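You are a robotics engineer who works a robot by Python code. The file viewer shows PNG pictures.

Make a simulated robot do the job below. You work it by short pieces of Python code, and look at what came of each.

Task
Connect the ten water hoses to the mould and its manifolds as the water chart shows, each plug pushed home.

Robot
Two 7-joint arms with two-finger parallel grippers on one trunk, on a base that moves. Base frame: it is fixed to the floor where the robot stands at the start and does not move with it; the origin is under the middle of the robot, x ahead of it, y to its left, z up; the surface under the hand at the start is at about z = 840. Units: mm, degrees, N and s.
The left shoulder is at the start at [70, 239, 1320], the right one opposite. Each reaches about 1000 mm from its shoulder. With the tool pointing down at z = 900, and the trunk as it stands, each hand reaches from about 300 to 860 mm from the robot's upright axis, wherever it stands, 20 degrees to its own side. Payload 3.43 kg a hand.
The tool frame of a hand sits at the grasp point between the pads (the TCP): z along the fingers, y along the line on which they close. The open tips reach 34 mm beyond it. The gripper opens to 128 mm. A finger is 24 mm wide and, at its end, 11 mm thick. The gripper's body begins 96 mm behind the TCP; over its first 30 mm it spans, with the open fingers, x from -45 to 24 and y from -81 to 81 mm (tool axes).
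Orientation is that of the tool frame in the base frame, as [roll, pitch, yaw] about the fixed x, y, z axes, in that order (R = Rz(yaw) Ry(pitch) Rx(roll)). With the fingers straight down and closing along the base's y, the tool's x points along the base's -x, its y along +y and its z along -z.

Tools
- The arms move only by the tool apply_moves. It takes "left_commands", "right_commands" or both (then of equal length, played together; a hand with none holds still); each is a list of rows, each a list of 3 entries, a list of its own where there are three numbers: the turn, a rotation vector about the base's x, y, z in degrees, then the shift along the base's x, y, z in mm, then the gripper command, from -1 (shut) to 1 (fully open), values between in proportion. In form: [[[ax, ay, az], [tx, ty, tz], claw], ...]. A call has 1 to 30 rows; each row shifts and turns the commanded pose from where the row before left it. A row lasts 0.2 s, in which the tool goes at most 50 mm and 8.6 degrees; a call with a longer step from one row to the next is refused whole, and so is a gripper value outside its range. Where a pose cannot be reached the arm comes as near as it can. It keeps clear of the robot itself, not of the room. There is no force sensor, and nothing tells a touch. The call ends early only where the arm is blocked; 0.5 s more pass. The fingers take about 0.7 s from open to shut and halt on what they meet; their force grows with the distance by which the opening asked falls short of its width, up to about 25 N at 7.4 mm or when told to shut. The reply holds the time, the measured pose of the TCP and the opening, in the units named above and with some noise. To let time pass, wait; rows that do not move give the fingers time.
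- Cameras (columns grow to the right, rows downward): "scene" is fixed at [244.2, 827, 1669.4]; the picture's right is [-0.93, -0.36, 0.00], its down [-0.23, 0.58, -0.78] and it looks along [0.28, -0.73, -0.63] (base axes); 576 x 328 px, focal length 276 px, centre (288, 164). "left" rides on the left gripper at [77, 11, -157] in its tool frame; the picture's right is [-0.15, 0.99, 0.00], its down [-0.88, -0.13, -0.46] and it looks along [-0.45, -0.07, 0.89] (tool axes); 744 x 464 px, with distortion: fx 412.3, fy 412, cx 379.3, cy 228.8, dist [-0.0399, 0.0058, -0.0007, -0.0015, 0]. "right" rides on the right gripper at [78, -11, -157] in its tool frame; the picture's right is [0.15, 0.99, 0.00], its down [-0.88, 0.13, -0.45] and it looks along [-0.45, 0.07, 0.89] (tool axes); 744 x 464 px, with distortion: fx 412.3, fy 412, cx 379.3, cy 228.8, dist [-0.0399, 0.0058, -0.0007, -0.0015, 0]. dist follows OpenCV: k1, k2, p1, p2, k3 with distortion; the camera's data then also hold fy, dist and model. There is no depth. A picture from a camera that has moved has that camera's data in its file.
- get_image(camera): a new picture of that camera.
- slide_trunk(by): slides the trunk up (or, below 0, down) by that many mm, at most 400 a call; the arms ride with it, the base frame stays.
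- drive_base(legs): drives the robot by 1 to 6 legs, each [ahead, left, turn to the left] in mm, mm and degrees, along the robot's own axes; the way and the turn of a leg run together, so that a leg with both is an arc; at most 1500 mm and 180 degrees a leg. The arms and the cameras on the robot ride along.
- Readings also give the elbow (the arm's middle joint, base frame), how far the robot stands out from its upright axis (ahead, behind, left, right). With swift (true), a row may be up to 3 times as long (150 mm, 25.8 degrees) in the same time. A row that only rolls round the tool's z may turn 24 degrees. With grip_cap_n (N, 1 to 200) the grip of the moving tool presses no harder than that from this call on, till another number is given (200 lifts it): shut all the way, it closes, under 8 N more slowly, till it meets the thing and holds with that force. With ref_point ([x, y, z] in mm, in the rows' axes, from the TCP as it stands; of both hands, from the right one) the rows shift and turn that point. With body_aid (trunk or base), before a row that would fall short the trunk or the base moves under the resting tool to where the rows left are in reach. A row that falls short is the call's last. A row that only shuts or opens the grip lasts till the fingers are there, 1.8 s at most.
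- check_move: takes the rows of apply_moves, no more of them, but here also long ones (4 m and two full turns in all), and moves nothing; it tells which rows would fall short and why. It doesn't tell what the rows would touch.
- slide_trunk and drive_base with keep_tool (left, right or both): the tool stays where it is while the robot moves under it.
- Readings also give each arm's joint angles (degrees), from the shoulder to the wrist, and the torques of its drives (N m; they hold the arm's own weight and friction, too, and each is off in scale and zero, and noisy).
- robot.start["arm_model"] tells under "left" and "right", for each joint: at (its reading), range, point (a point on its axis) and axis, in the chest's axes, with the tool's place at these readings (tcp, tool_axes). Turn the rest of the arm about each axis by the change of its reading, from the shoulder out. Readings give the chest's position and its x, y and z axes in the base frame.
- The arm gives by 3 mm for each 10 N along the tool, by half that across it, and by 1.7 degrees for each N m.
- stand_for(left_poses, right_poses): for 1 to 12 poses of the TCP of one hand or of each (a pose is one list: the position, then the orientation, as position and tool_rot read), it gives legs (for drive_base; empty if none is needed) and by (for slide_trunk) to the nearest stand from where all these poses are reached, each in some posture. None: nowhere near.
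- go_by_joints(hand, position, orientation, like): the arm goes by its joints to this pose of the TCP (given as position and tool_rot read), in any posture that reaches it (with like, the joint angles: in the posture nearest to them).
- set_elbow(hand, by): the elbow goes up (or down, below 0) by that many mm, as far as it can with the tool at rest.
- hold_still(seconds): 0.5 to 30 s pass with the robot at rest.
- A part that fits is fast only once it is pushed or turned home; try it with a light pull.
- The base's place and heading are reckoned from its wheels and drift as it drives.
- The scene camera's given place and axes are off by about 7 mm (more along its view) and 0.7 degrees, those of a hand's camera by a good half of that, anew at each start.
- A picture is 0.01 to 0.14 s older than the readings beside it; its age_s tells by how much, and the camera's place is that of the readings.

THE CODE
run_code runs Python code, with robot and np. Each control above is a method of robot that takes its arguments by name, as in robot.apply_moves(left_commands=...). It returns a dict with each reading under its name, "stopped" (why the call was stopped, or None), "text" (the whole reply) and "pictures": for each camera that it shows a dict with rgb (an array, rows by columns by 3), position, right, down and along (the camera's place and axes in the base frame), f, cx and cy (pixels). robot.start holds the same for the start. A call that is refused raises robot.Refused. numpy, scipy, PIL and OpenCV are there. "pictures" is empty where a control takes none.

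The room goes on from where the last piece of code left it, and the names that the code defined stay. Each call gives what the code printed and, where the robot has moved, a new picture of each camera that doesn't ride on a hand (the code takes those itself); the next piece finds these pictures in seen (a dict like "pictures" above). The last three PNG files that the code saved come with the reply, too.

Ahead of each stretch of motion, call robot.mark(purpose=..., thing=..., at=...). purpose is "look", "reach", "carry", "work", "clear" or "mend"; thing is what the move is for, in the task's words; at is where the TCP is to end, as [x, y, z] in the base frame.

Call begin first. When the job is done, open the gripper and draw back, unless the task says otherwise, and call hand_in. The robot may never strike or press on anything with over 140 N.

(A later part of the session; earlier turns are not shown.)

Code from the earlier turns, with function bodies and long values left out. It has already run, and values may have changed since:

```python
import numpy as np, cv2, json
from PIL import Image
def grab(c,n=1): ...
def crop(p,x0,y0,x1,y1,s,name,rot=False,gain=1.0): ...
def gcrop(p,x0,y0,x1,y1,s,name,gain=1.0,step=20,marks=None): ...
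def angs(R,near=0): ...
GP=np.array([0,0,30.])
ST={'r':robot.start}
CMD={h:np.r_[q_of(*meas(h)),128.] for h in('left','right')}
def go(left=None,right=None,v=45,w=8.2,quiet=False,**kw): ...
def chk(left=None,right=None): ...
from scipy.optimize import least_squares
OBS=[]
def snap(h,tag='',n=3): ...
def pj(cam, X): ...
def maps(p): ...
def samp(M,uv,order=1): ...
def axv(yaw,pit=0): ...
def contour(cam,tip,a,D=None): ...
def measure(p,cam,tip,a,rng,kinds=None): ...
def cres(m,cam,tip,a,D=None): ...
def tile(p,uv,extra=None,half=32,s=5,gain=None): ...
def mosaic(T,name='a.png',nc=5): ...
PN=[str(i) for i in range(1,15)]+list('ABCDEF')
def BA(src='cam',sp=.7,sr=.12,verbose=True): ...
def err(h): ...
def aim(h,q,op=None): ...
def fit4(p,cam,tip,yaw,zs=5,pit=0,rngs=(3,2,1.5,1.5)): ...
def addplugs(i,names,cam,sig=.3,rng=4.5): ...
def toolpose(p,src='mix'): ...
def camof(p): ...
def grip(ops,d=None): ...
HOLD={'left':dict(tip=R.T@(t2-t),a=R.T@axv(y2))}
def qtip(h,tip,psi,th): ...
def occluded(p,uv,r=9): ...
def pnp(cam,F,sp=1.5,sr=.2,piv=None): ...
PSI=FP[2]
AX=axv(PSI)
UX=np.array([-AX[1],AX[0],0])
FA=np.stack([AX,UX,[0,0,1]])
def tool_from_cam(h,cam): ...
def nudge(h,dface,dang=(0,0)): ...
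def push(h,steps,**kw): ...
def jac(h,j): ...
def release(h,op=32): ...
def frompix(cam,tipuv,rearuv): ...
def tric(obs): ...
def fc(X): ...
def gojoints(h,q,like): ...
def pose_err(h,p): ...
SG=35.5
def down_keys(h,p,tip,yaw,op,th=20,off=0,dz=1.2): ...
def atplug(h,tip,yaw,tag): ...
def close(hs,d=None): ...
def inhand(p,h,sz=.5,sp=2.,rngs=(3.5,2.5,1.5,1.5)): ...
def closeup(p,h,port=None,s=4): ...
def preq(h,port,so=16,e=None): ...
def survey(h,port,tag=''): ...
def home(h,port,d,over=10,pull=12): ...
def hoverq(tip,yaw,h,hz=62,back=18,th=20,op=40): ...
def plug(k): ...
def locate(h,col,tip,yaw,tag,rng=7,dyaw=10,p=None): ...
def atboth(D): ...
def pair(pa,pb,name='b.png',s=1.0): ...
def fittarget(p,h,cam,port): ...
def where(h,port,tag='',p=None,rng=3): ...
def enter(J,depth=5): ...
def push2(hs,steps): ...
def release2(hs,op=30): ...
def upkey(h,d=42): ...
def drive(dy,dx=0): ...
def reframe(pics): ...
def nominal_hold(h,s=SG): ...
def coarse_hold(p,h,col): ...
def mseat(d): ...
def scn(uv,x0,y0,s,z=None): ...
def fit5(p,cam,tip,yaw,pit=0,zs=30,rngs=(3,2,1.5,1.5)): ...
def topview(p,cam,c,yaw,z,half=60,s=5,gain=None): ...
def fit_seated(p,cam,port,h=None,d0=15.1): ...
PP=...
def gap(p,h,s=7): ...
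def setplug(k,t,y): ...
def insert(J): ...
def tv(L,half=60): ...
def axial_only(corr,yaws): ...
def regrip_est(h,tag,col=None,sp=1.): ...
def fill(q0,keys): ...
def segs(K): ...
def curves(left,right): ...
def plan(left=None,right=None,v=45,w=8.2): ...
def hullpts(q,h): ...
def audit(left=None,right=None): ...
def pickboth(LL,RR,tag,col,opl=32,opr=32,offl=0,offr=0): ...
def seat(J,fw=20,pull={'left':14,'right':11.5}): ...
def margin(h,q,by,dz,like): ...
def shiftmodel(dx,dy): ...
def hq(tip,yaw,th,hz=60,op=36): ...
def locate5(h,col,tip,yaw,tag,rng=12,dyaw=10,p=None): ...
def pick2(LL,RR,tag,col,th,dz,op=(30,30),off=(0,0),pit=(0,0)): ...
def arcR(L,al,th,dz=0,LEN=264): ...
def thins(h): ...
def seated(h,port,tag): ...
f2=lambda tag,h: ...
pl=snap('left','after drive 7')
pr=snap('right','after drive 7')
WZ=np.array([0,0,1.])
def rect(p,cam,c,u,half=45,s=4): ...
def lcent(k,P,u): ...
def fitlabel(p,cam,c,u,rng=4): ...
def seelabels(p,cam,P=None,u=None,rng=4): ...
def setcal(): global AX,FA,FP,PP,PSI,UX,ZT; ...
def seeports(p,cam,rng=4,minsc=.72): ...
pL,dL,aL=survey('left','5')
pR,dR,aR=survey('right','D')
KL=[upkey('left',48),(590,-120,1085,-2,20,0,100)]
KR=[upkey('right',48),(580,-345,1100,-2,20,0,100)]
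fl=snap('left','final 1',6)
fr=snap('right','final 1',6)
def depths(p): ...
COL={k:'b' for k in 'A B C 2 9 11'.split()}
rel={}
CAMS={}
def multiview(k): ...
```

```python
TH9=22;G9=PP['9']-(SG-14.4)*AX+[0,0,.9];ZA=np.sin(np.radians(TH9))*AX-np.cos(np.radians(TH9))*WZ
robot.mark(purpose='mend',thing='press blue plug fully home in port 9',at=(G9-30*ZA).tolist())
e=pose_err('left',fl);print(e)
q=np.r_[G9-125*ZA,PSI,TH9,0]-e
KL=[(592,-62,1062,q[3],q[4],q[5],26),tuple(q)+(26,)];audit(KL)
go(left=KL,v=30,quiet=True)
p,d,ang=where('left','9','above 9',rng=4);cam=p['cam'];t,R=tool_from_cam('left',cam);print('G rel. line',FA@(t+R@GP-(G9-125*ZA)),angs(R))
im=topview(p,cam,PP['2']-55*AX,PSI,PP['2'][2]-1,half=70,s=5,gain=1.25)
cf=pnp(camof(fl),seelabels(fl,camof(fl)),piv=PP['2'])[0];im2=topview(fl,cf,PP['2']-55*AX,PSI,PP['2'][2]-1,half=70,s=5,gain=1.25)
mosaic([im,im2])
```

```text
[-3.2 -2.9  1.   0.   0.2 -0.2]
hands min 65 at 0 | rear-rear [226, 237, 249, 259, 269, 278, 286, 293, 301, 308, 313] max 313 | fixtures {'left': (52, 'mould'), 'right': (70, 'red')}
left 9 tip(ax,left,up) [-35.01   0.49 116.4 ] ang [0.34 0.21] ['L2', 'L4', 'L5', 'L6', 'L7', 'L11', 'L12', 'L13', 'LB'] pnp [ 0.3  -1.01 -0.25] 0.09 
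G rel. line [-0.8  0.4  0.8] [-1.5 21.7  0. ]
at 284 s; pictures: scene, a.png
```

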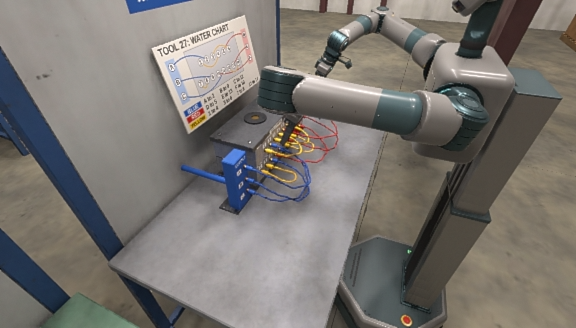

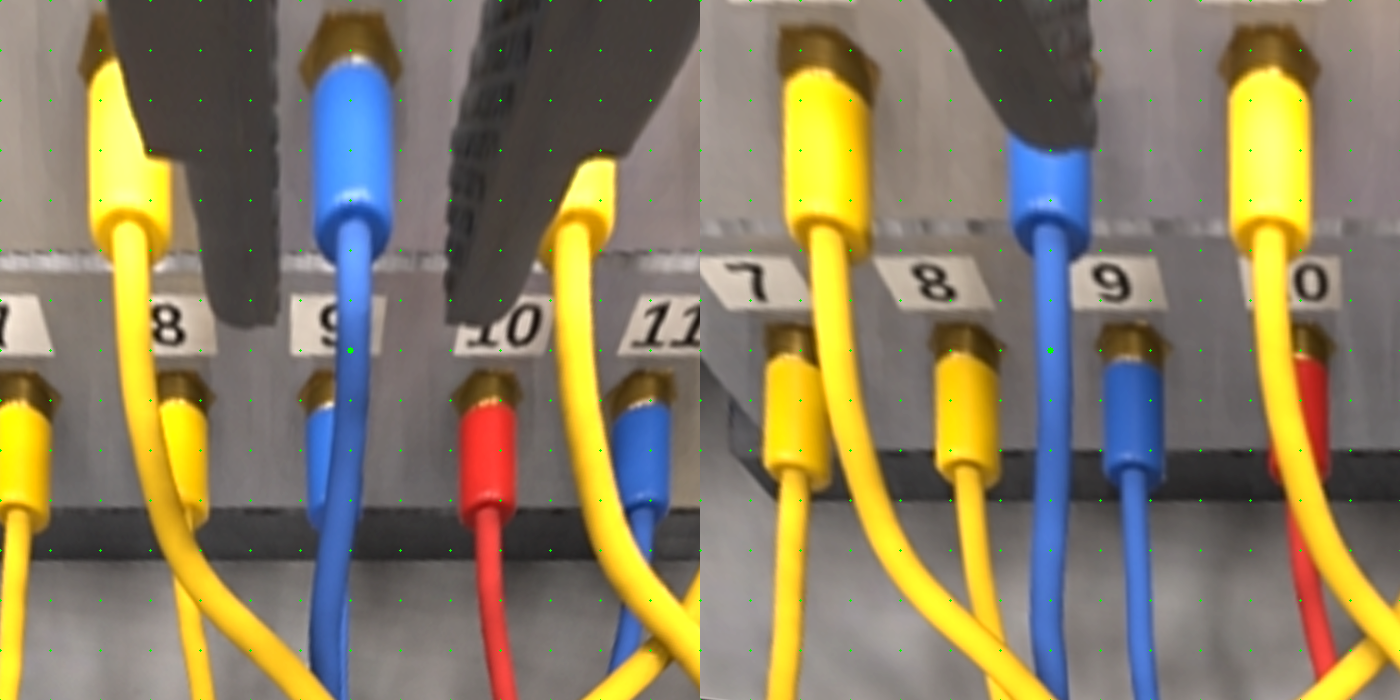

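```python
dd=FA@(t+R@GP-(G9-125*ZA));c=CMD['left'];corr=-FA.T@dd*[1,1,1]
q1=np.r_[c[:3]+corr+25*ZA,c[3]-.2,c[4]+.3,c[5],25];q2=np.r_[c[:3]+corr+125*ZA,q1[3:]]
audit([tuple(q1),tuple(q2)])
go(left=[tuple(q1),tuple(q2)],v=20,quiet=True)
p,d,ang=where('left','9','at 9 again',rng=3);t,R=tool_from_cam('left',p['cam']);dd=FA@(t+R@GP-G9);print('G off',dd,ST['r']['left_opening'])
x,m,_,e_=fit_seated(p,p['cam'],'9');print(x,e_)
pa9=p;Image.fromarray(gcrop(p,200,60,560,340,3,None,gain=1.4)[::-1,::-1]).save('a.png')
```

```text
hands min 149 at 0 | rear-rear [313, 316, 320, 324, 328, 333, 338, 344, 350, 357, 362] max 362 | fixtures {'left': (4, 'mould'), 'right': (70, 'red')}
left 9 tip(ax,left,up) [13.84  0.7  -0.46] ang [-0.14  0.62] ['L7', 'L12', 'L13'] pnp [0.1  0.07 0.15] 0.05 
G off [ 1.2  0.9 -0.4] 25.8
[14.9  0.8 -0.4] 0.1328703697508993
at 286 s; pictures: scene, a.png
```

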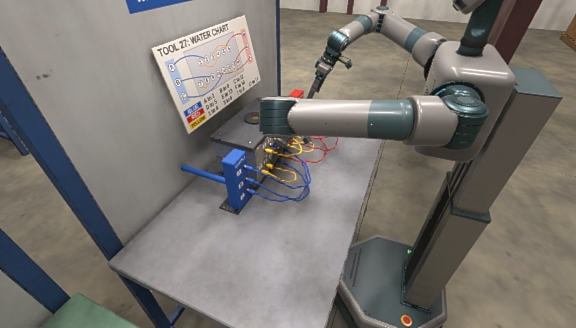

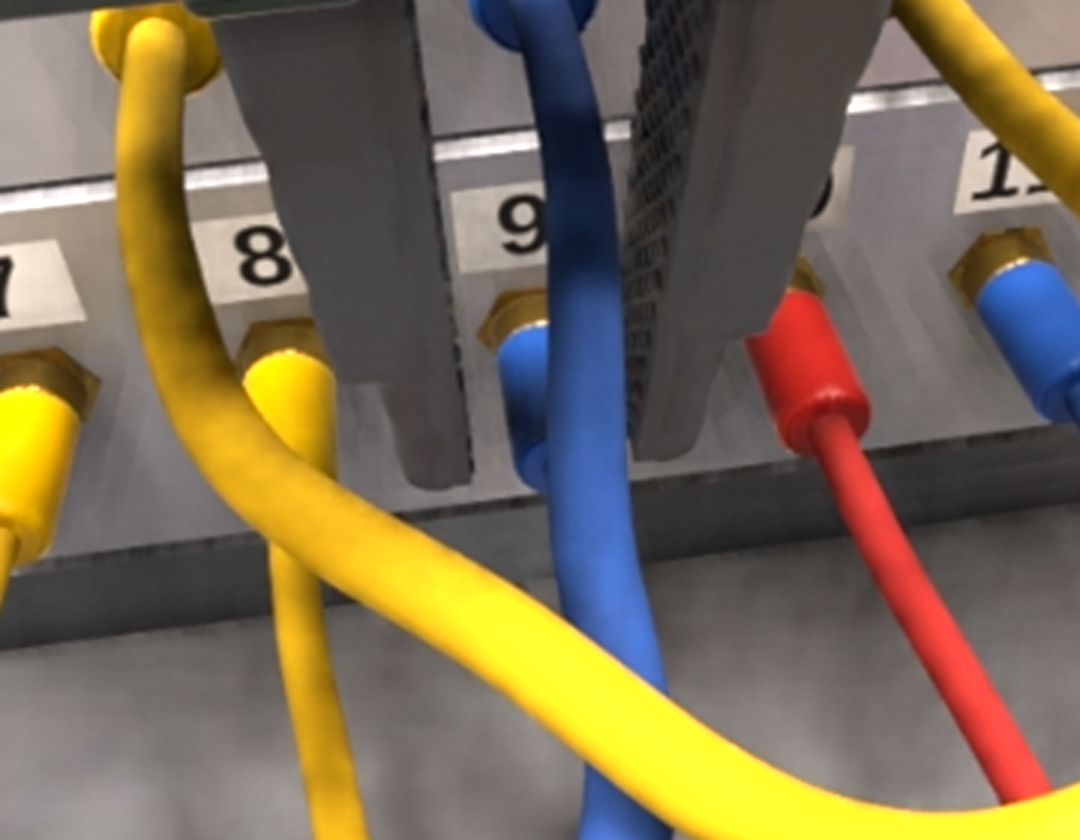

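```python
robot.mark(purpose='work',thing='press blue plug home in port 9',at=(G9-30*ZA+AX).tolist())
nominal=HOLD['left']
close(['left'],{'left':-.8*UX-.6*AX})
pb=snap('left','9 gripped')
def handpos(p):
    cam=pnp(camof(p),seelabels(p,camof(p),rng=3),piv=PP['9'])[0];t,R=tool_from_cam('left',cam);return np.round(FA@(t+R@GP-G9),2).tolist()
print(handpos(pb))
push2(['left'],[3,4,4.5]);pc=snap('left','home 9 b');print(handpos(pc))
push2(['left'],[-4.5,-5]);pd=snap('left','pull 9 b');print(handpos(pd))
mosaic([gcrop(o,362,205,412,262,7,None,gain=1.8) for o in(pb,pc,pd)])
```

```text
closed [14.4]
[0.2, 0.17, -0.46]
 t 287.6 left err [-13.5  -0.8   1.6] open 14.4 tq45 [-7.35, -3.12]
[1.33, -0.14, -0.34]
 t 288.4 left err [-4.  -0.8  1.3] open 14.4 tq45 [-2.34, -1.06]
[1.4, -0.15, -0.67]
at 288 s; pictures: scene, a.png
```

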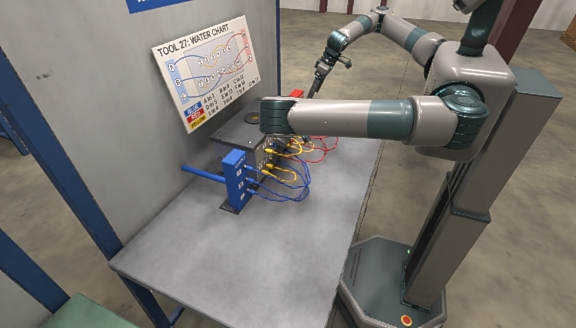

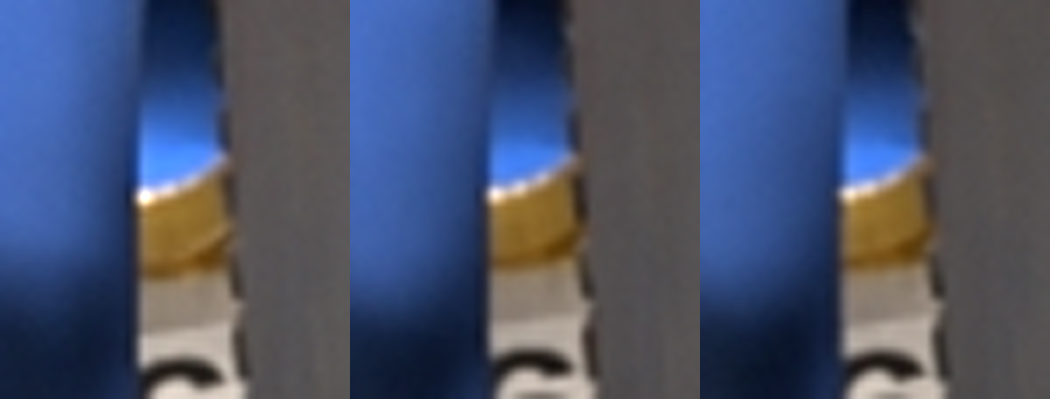

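```python
robot.mark(purpose='clear',thing='blue plug in port 9',at=[540,40,1115])
release2(['left'],25)
c=CMD['left']
KL=[tuple(c[:3]-30*ZA-1.5*AX),tuple(c[:3]-140*ZA-2*AX),(560,45,1085,10,22,0,110)]
go(left=KL,v=30,quiet=True)
f2l=snap('left','final 2',6)
rel['9']=len(OBS)-3
def addcam(i):
    o=OBS[i];cam=camof(o);F=seelabels(o,cam,rng=5);cam,x,e=pnp(cam,F,sp=5,sr=.4,piv=PP['11']);F=seelabels(o,cam,rng=1.5);cam,x,e=pnp(cam,F,sp=2,sr=.3,piv=PP['11']);CAMS[i]=(cam,list(F))
addcam(len(OBS)-1)
D2=depths(f2l);f2r=snap('right','final 2',6);addcam(len(OBS)-1);D3=depths(f2r)
for k in('9','B','A','C','2','8','10','1','3'):
    r_=multiview(k);print(k,None if r_ is None else (np.round(r_[0],2).tolist(),r_[1]))
Image.fromarray(gcrop(f2l,0,0,744,400,2,None,gain=1.15)[::-1,::-1]).save('a.png')
```

```text
left final 2 9 marks 0.08 {'1': (15.6, -0.6), '3': (15.8, 0.2), '4': (15.8, -0.8), '5': (15.0, -0.3), '6': (16.0, -0.1), '7': (15.7, 2.2), '8': (15.6, 0.4), '9': (15.6, 0.5), '10': (15.4, -0.0), '12': (15.6, 0.4), '13': (15.2, 0.2), '14': (14.9, 1.2), 'C': (15.6, 2.8)}
right final 2 9 marks 0.22 {'3': (15.2, 0.3), '4': (15.6, 0.0), '5': (15.1, 0.9), '6': (15.5, -0.3), '9': (15.0, 0.3), '10': (15.4, 1.3), '12': (15.2, 0.1), '13': (15.1, 0.8), '14': (14.7, 0.8), 'D': (14.3, -4.8), 'E': (14.8, -1.2), 'F': (14.0, -3.9)}
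9 None
B ([14.63, 0.08, 0.02, -0.07, 2.38], 6)
A ([15.08, 0.1, 0.06, 0.25, 1.79], 4)
C ([14.93, -0.02, -0.04, -0.71, 1.57], 10)
2 ([15.28, -0.14, -0.01, 0.89, -0.36], 14)
8 ([15.4, -0.2, 0.34, 0.21, 0.5], 23)
10 ([15.29, -0.17, 0.12, 0.15, 0.93], 17)
1 ([15.36, -0.13, 0.11, 0.33, -0.07], 10)
3 ([15.3, -0.11, 0.31, 0.44, 0.61], 9)
at 292 s; pictures: scene, a.png
```

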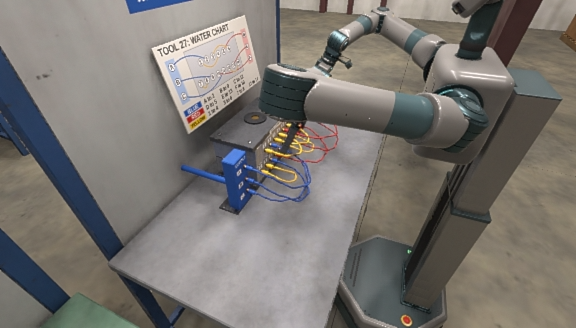

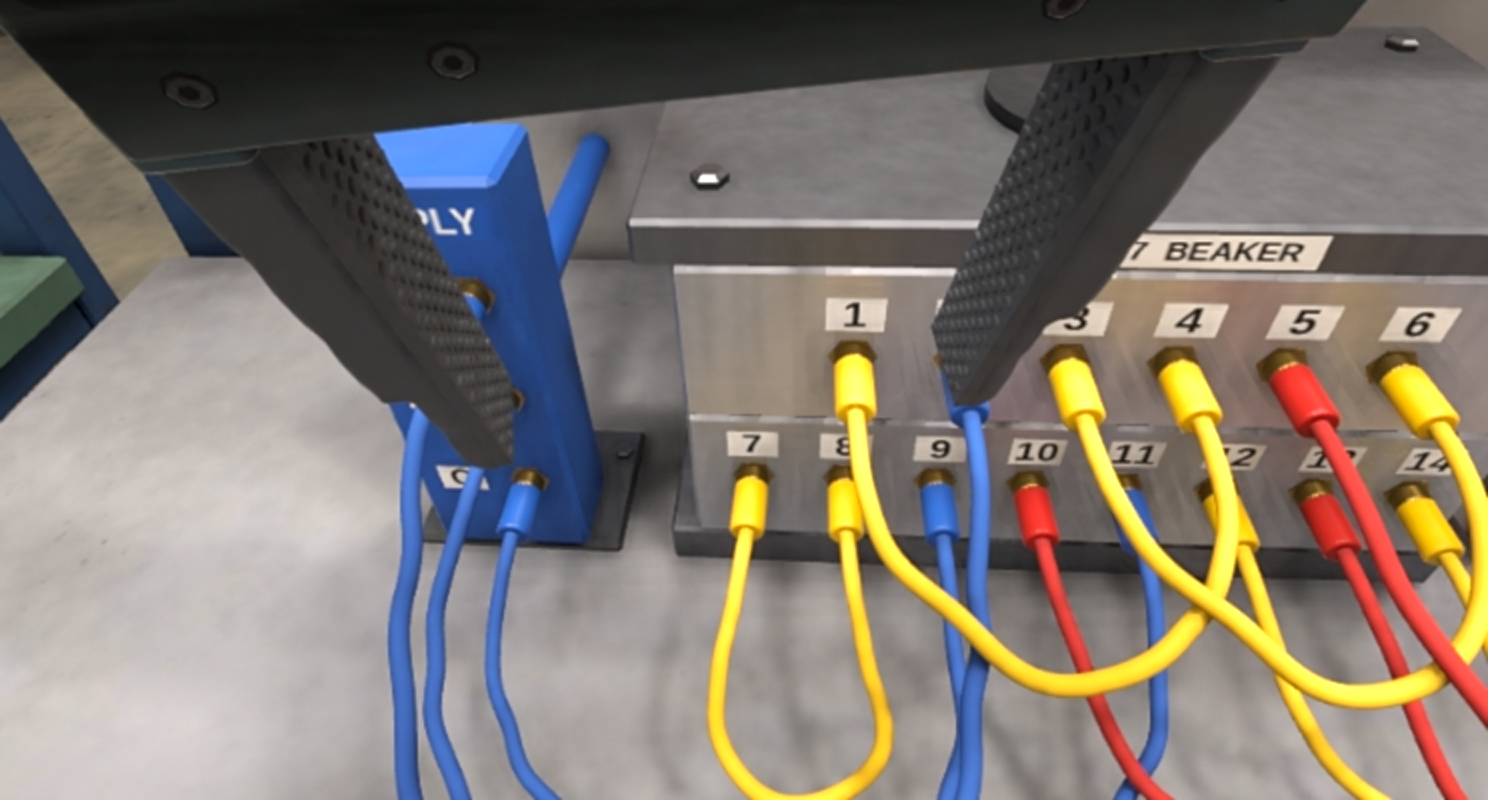

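```python
robot.mark(purpose='clear',thing='mould and hoses',at=[490,80,1190])
KL=[(505,85,1160,5,20,0,128)];KR=[(505,-340,1165,-5,20,0,128)]
audit(KL,KR);r=chk(KL,KR);assert 'every row is in reach' in r['text']
go(left=KL,right=KR)
r=robot.hold_still(seconds=2);ST['r']=r
gl=snap('left','end',6);gr=snap('right','end',6)
_=depths(gl);_=depths(gr)
pair(gl,gr,'a.png');S=grab('scene',6);crop(S,145,10,375,230,5,'b.png')
```

```text
hands min 214 at 0 | rear-rear [388, 392, 395, 399, 402, 406, 409, 413, 416, 420, 423] max 423 | fixtures {'left': (88, 'mould'), 'right': (70, 'red')}
every row is in reach
t 293.5 stopped None
  left G [ 501.2   83.2 1162.9    5.4   20.4   -0.5] err [-3.8 -1.8  2.9  0.4  0.4 -0.5] open 127.9 j [119, 43, -106, 137, -93, 80, -82] elb [362, 410, 1471]
  right G [ 506.  -344.3 1168.4   -4.5   20.3    0.2] err [ 1.  -4.3  3.4  0.5  0.3  0.2] open 127.8 j [112, 54, -97, 138, -94, 88, -91] elb [341, -668, 1420]
left end 11 marks 0.23 {'1': (15.8, -0.3), '3': (14.9, -1.8), '4': (16.2, -0.2), '5': (15.3, 0.2), '6': (16.2, 0.3), '7': (15.6, 1.8), '8': (17.2, 6.4), '9': (15.7, 0.8), '10': (15.9, 0.4), '12': (15.8, 0.4), '13': (15.8, 0.9), '14': (14.8, 0.5), 'A': (18.7, 19.2), 'B': (18.2, 19.2), 'C': (15.1, 0.8)}
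right end 14 marks 0.23 {'1': (15.6, 0.4), '2': (15.6, 0.3), '3': (15.9, 1.6), '4': (15.8, -0.0), '6': (15.8, 0.4), '7': (14.7, -0.9), '8': (16.0, 0.7), '9': (15.7, 1.2), '12': (15.4, 0.2), '13': (15.4, 0.7), '14': (14.9, 1.8), 'D': (15.5, -0.7), 'E': (15.8, 0.7), 'F': (15.8, 0.8)}
at 295 s; pictures: scene, a.png, b.png
```

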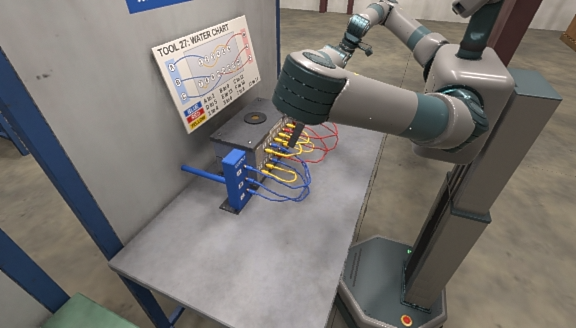

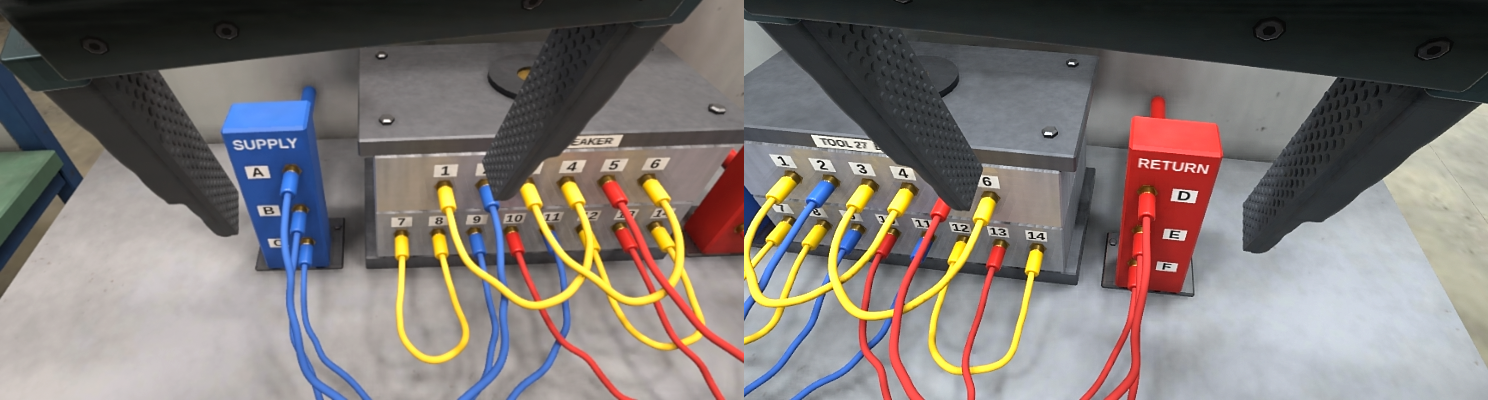

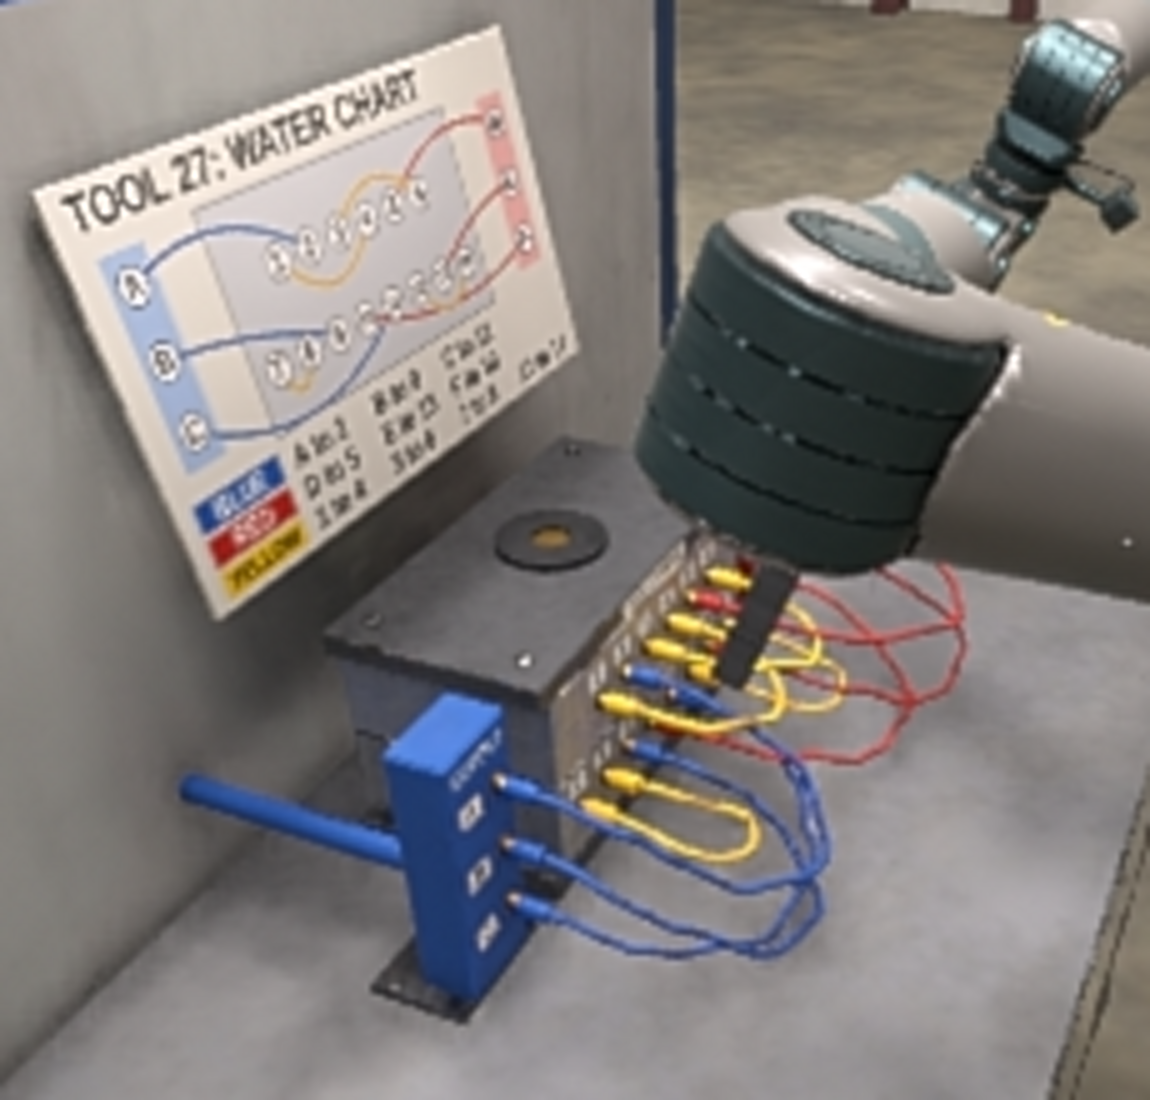

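```python
cam=pnp(camof(gl),seelabels(gl,camof(gl)),piv=PP['B'])[0];T=[]
for k in 'ABC':
    P,_,kk=contour(cam,PP[k]+15.1*AX,AX);T.append(tile(gl,pj(cam,P[np.isin(kk,(5,6))][::2]),None,half=22,s=8,gain=1.5)[::-1,::-1])
mosaic(T)
```

```text
at 295 s; pictures: a.png
```

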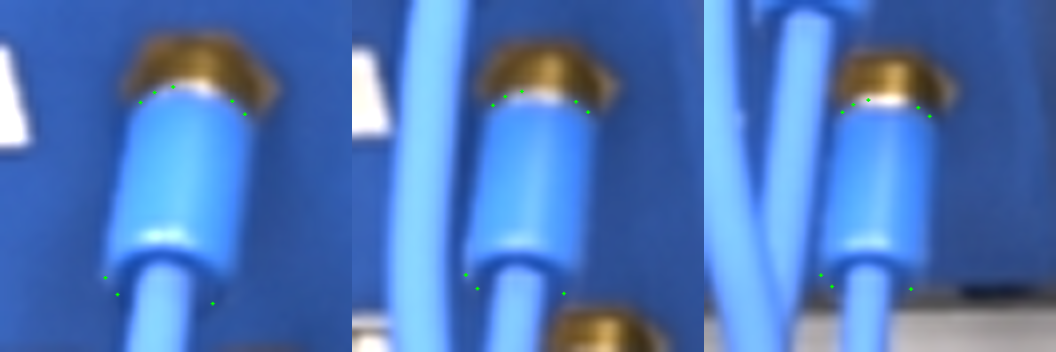

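Request:
hand_in()

```text
Handed in.
```

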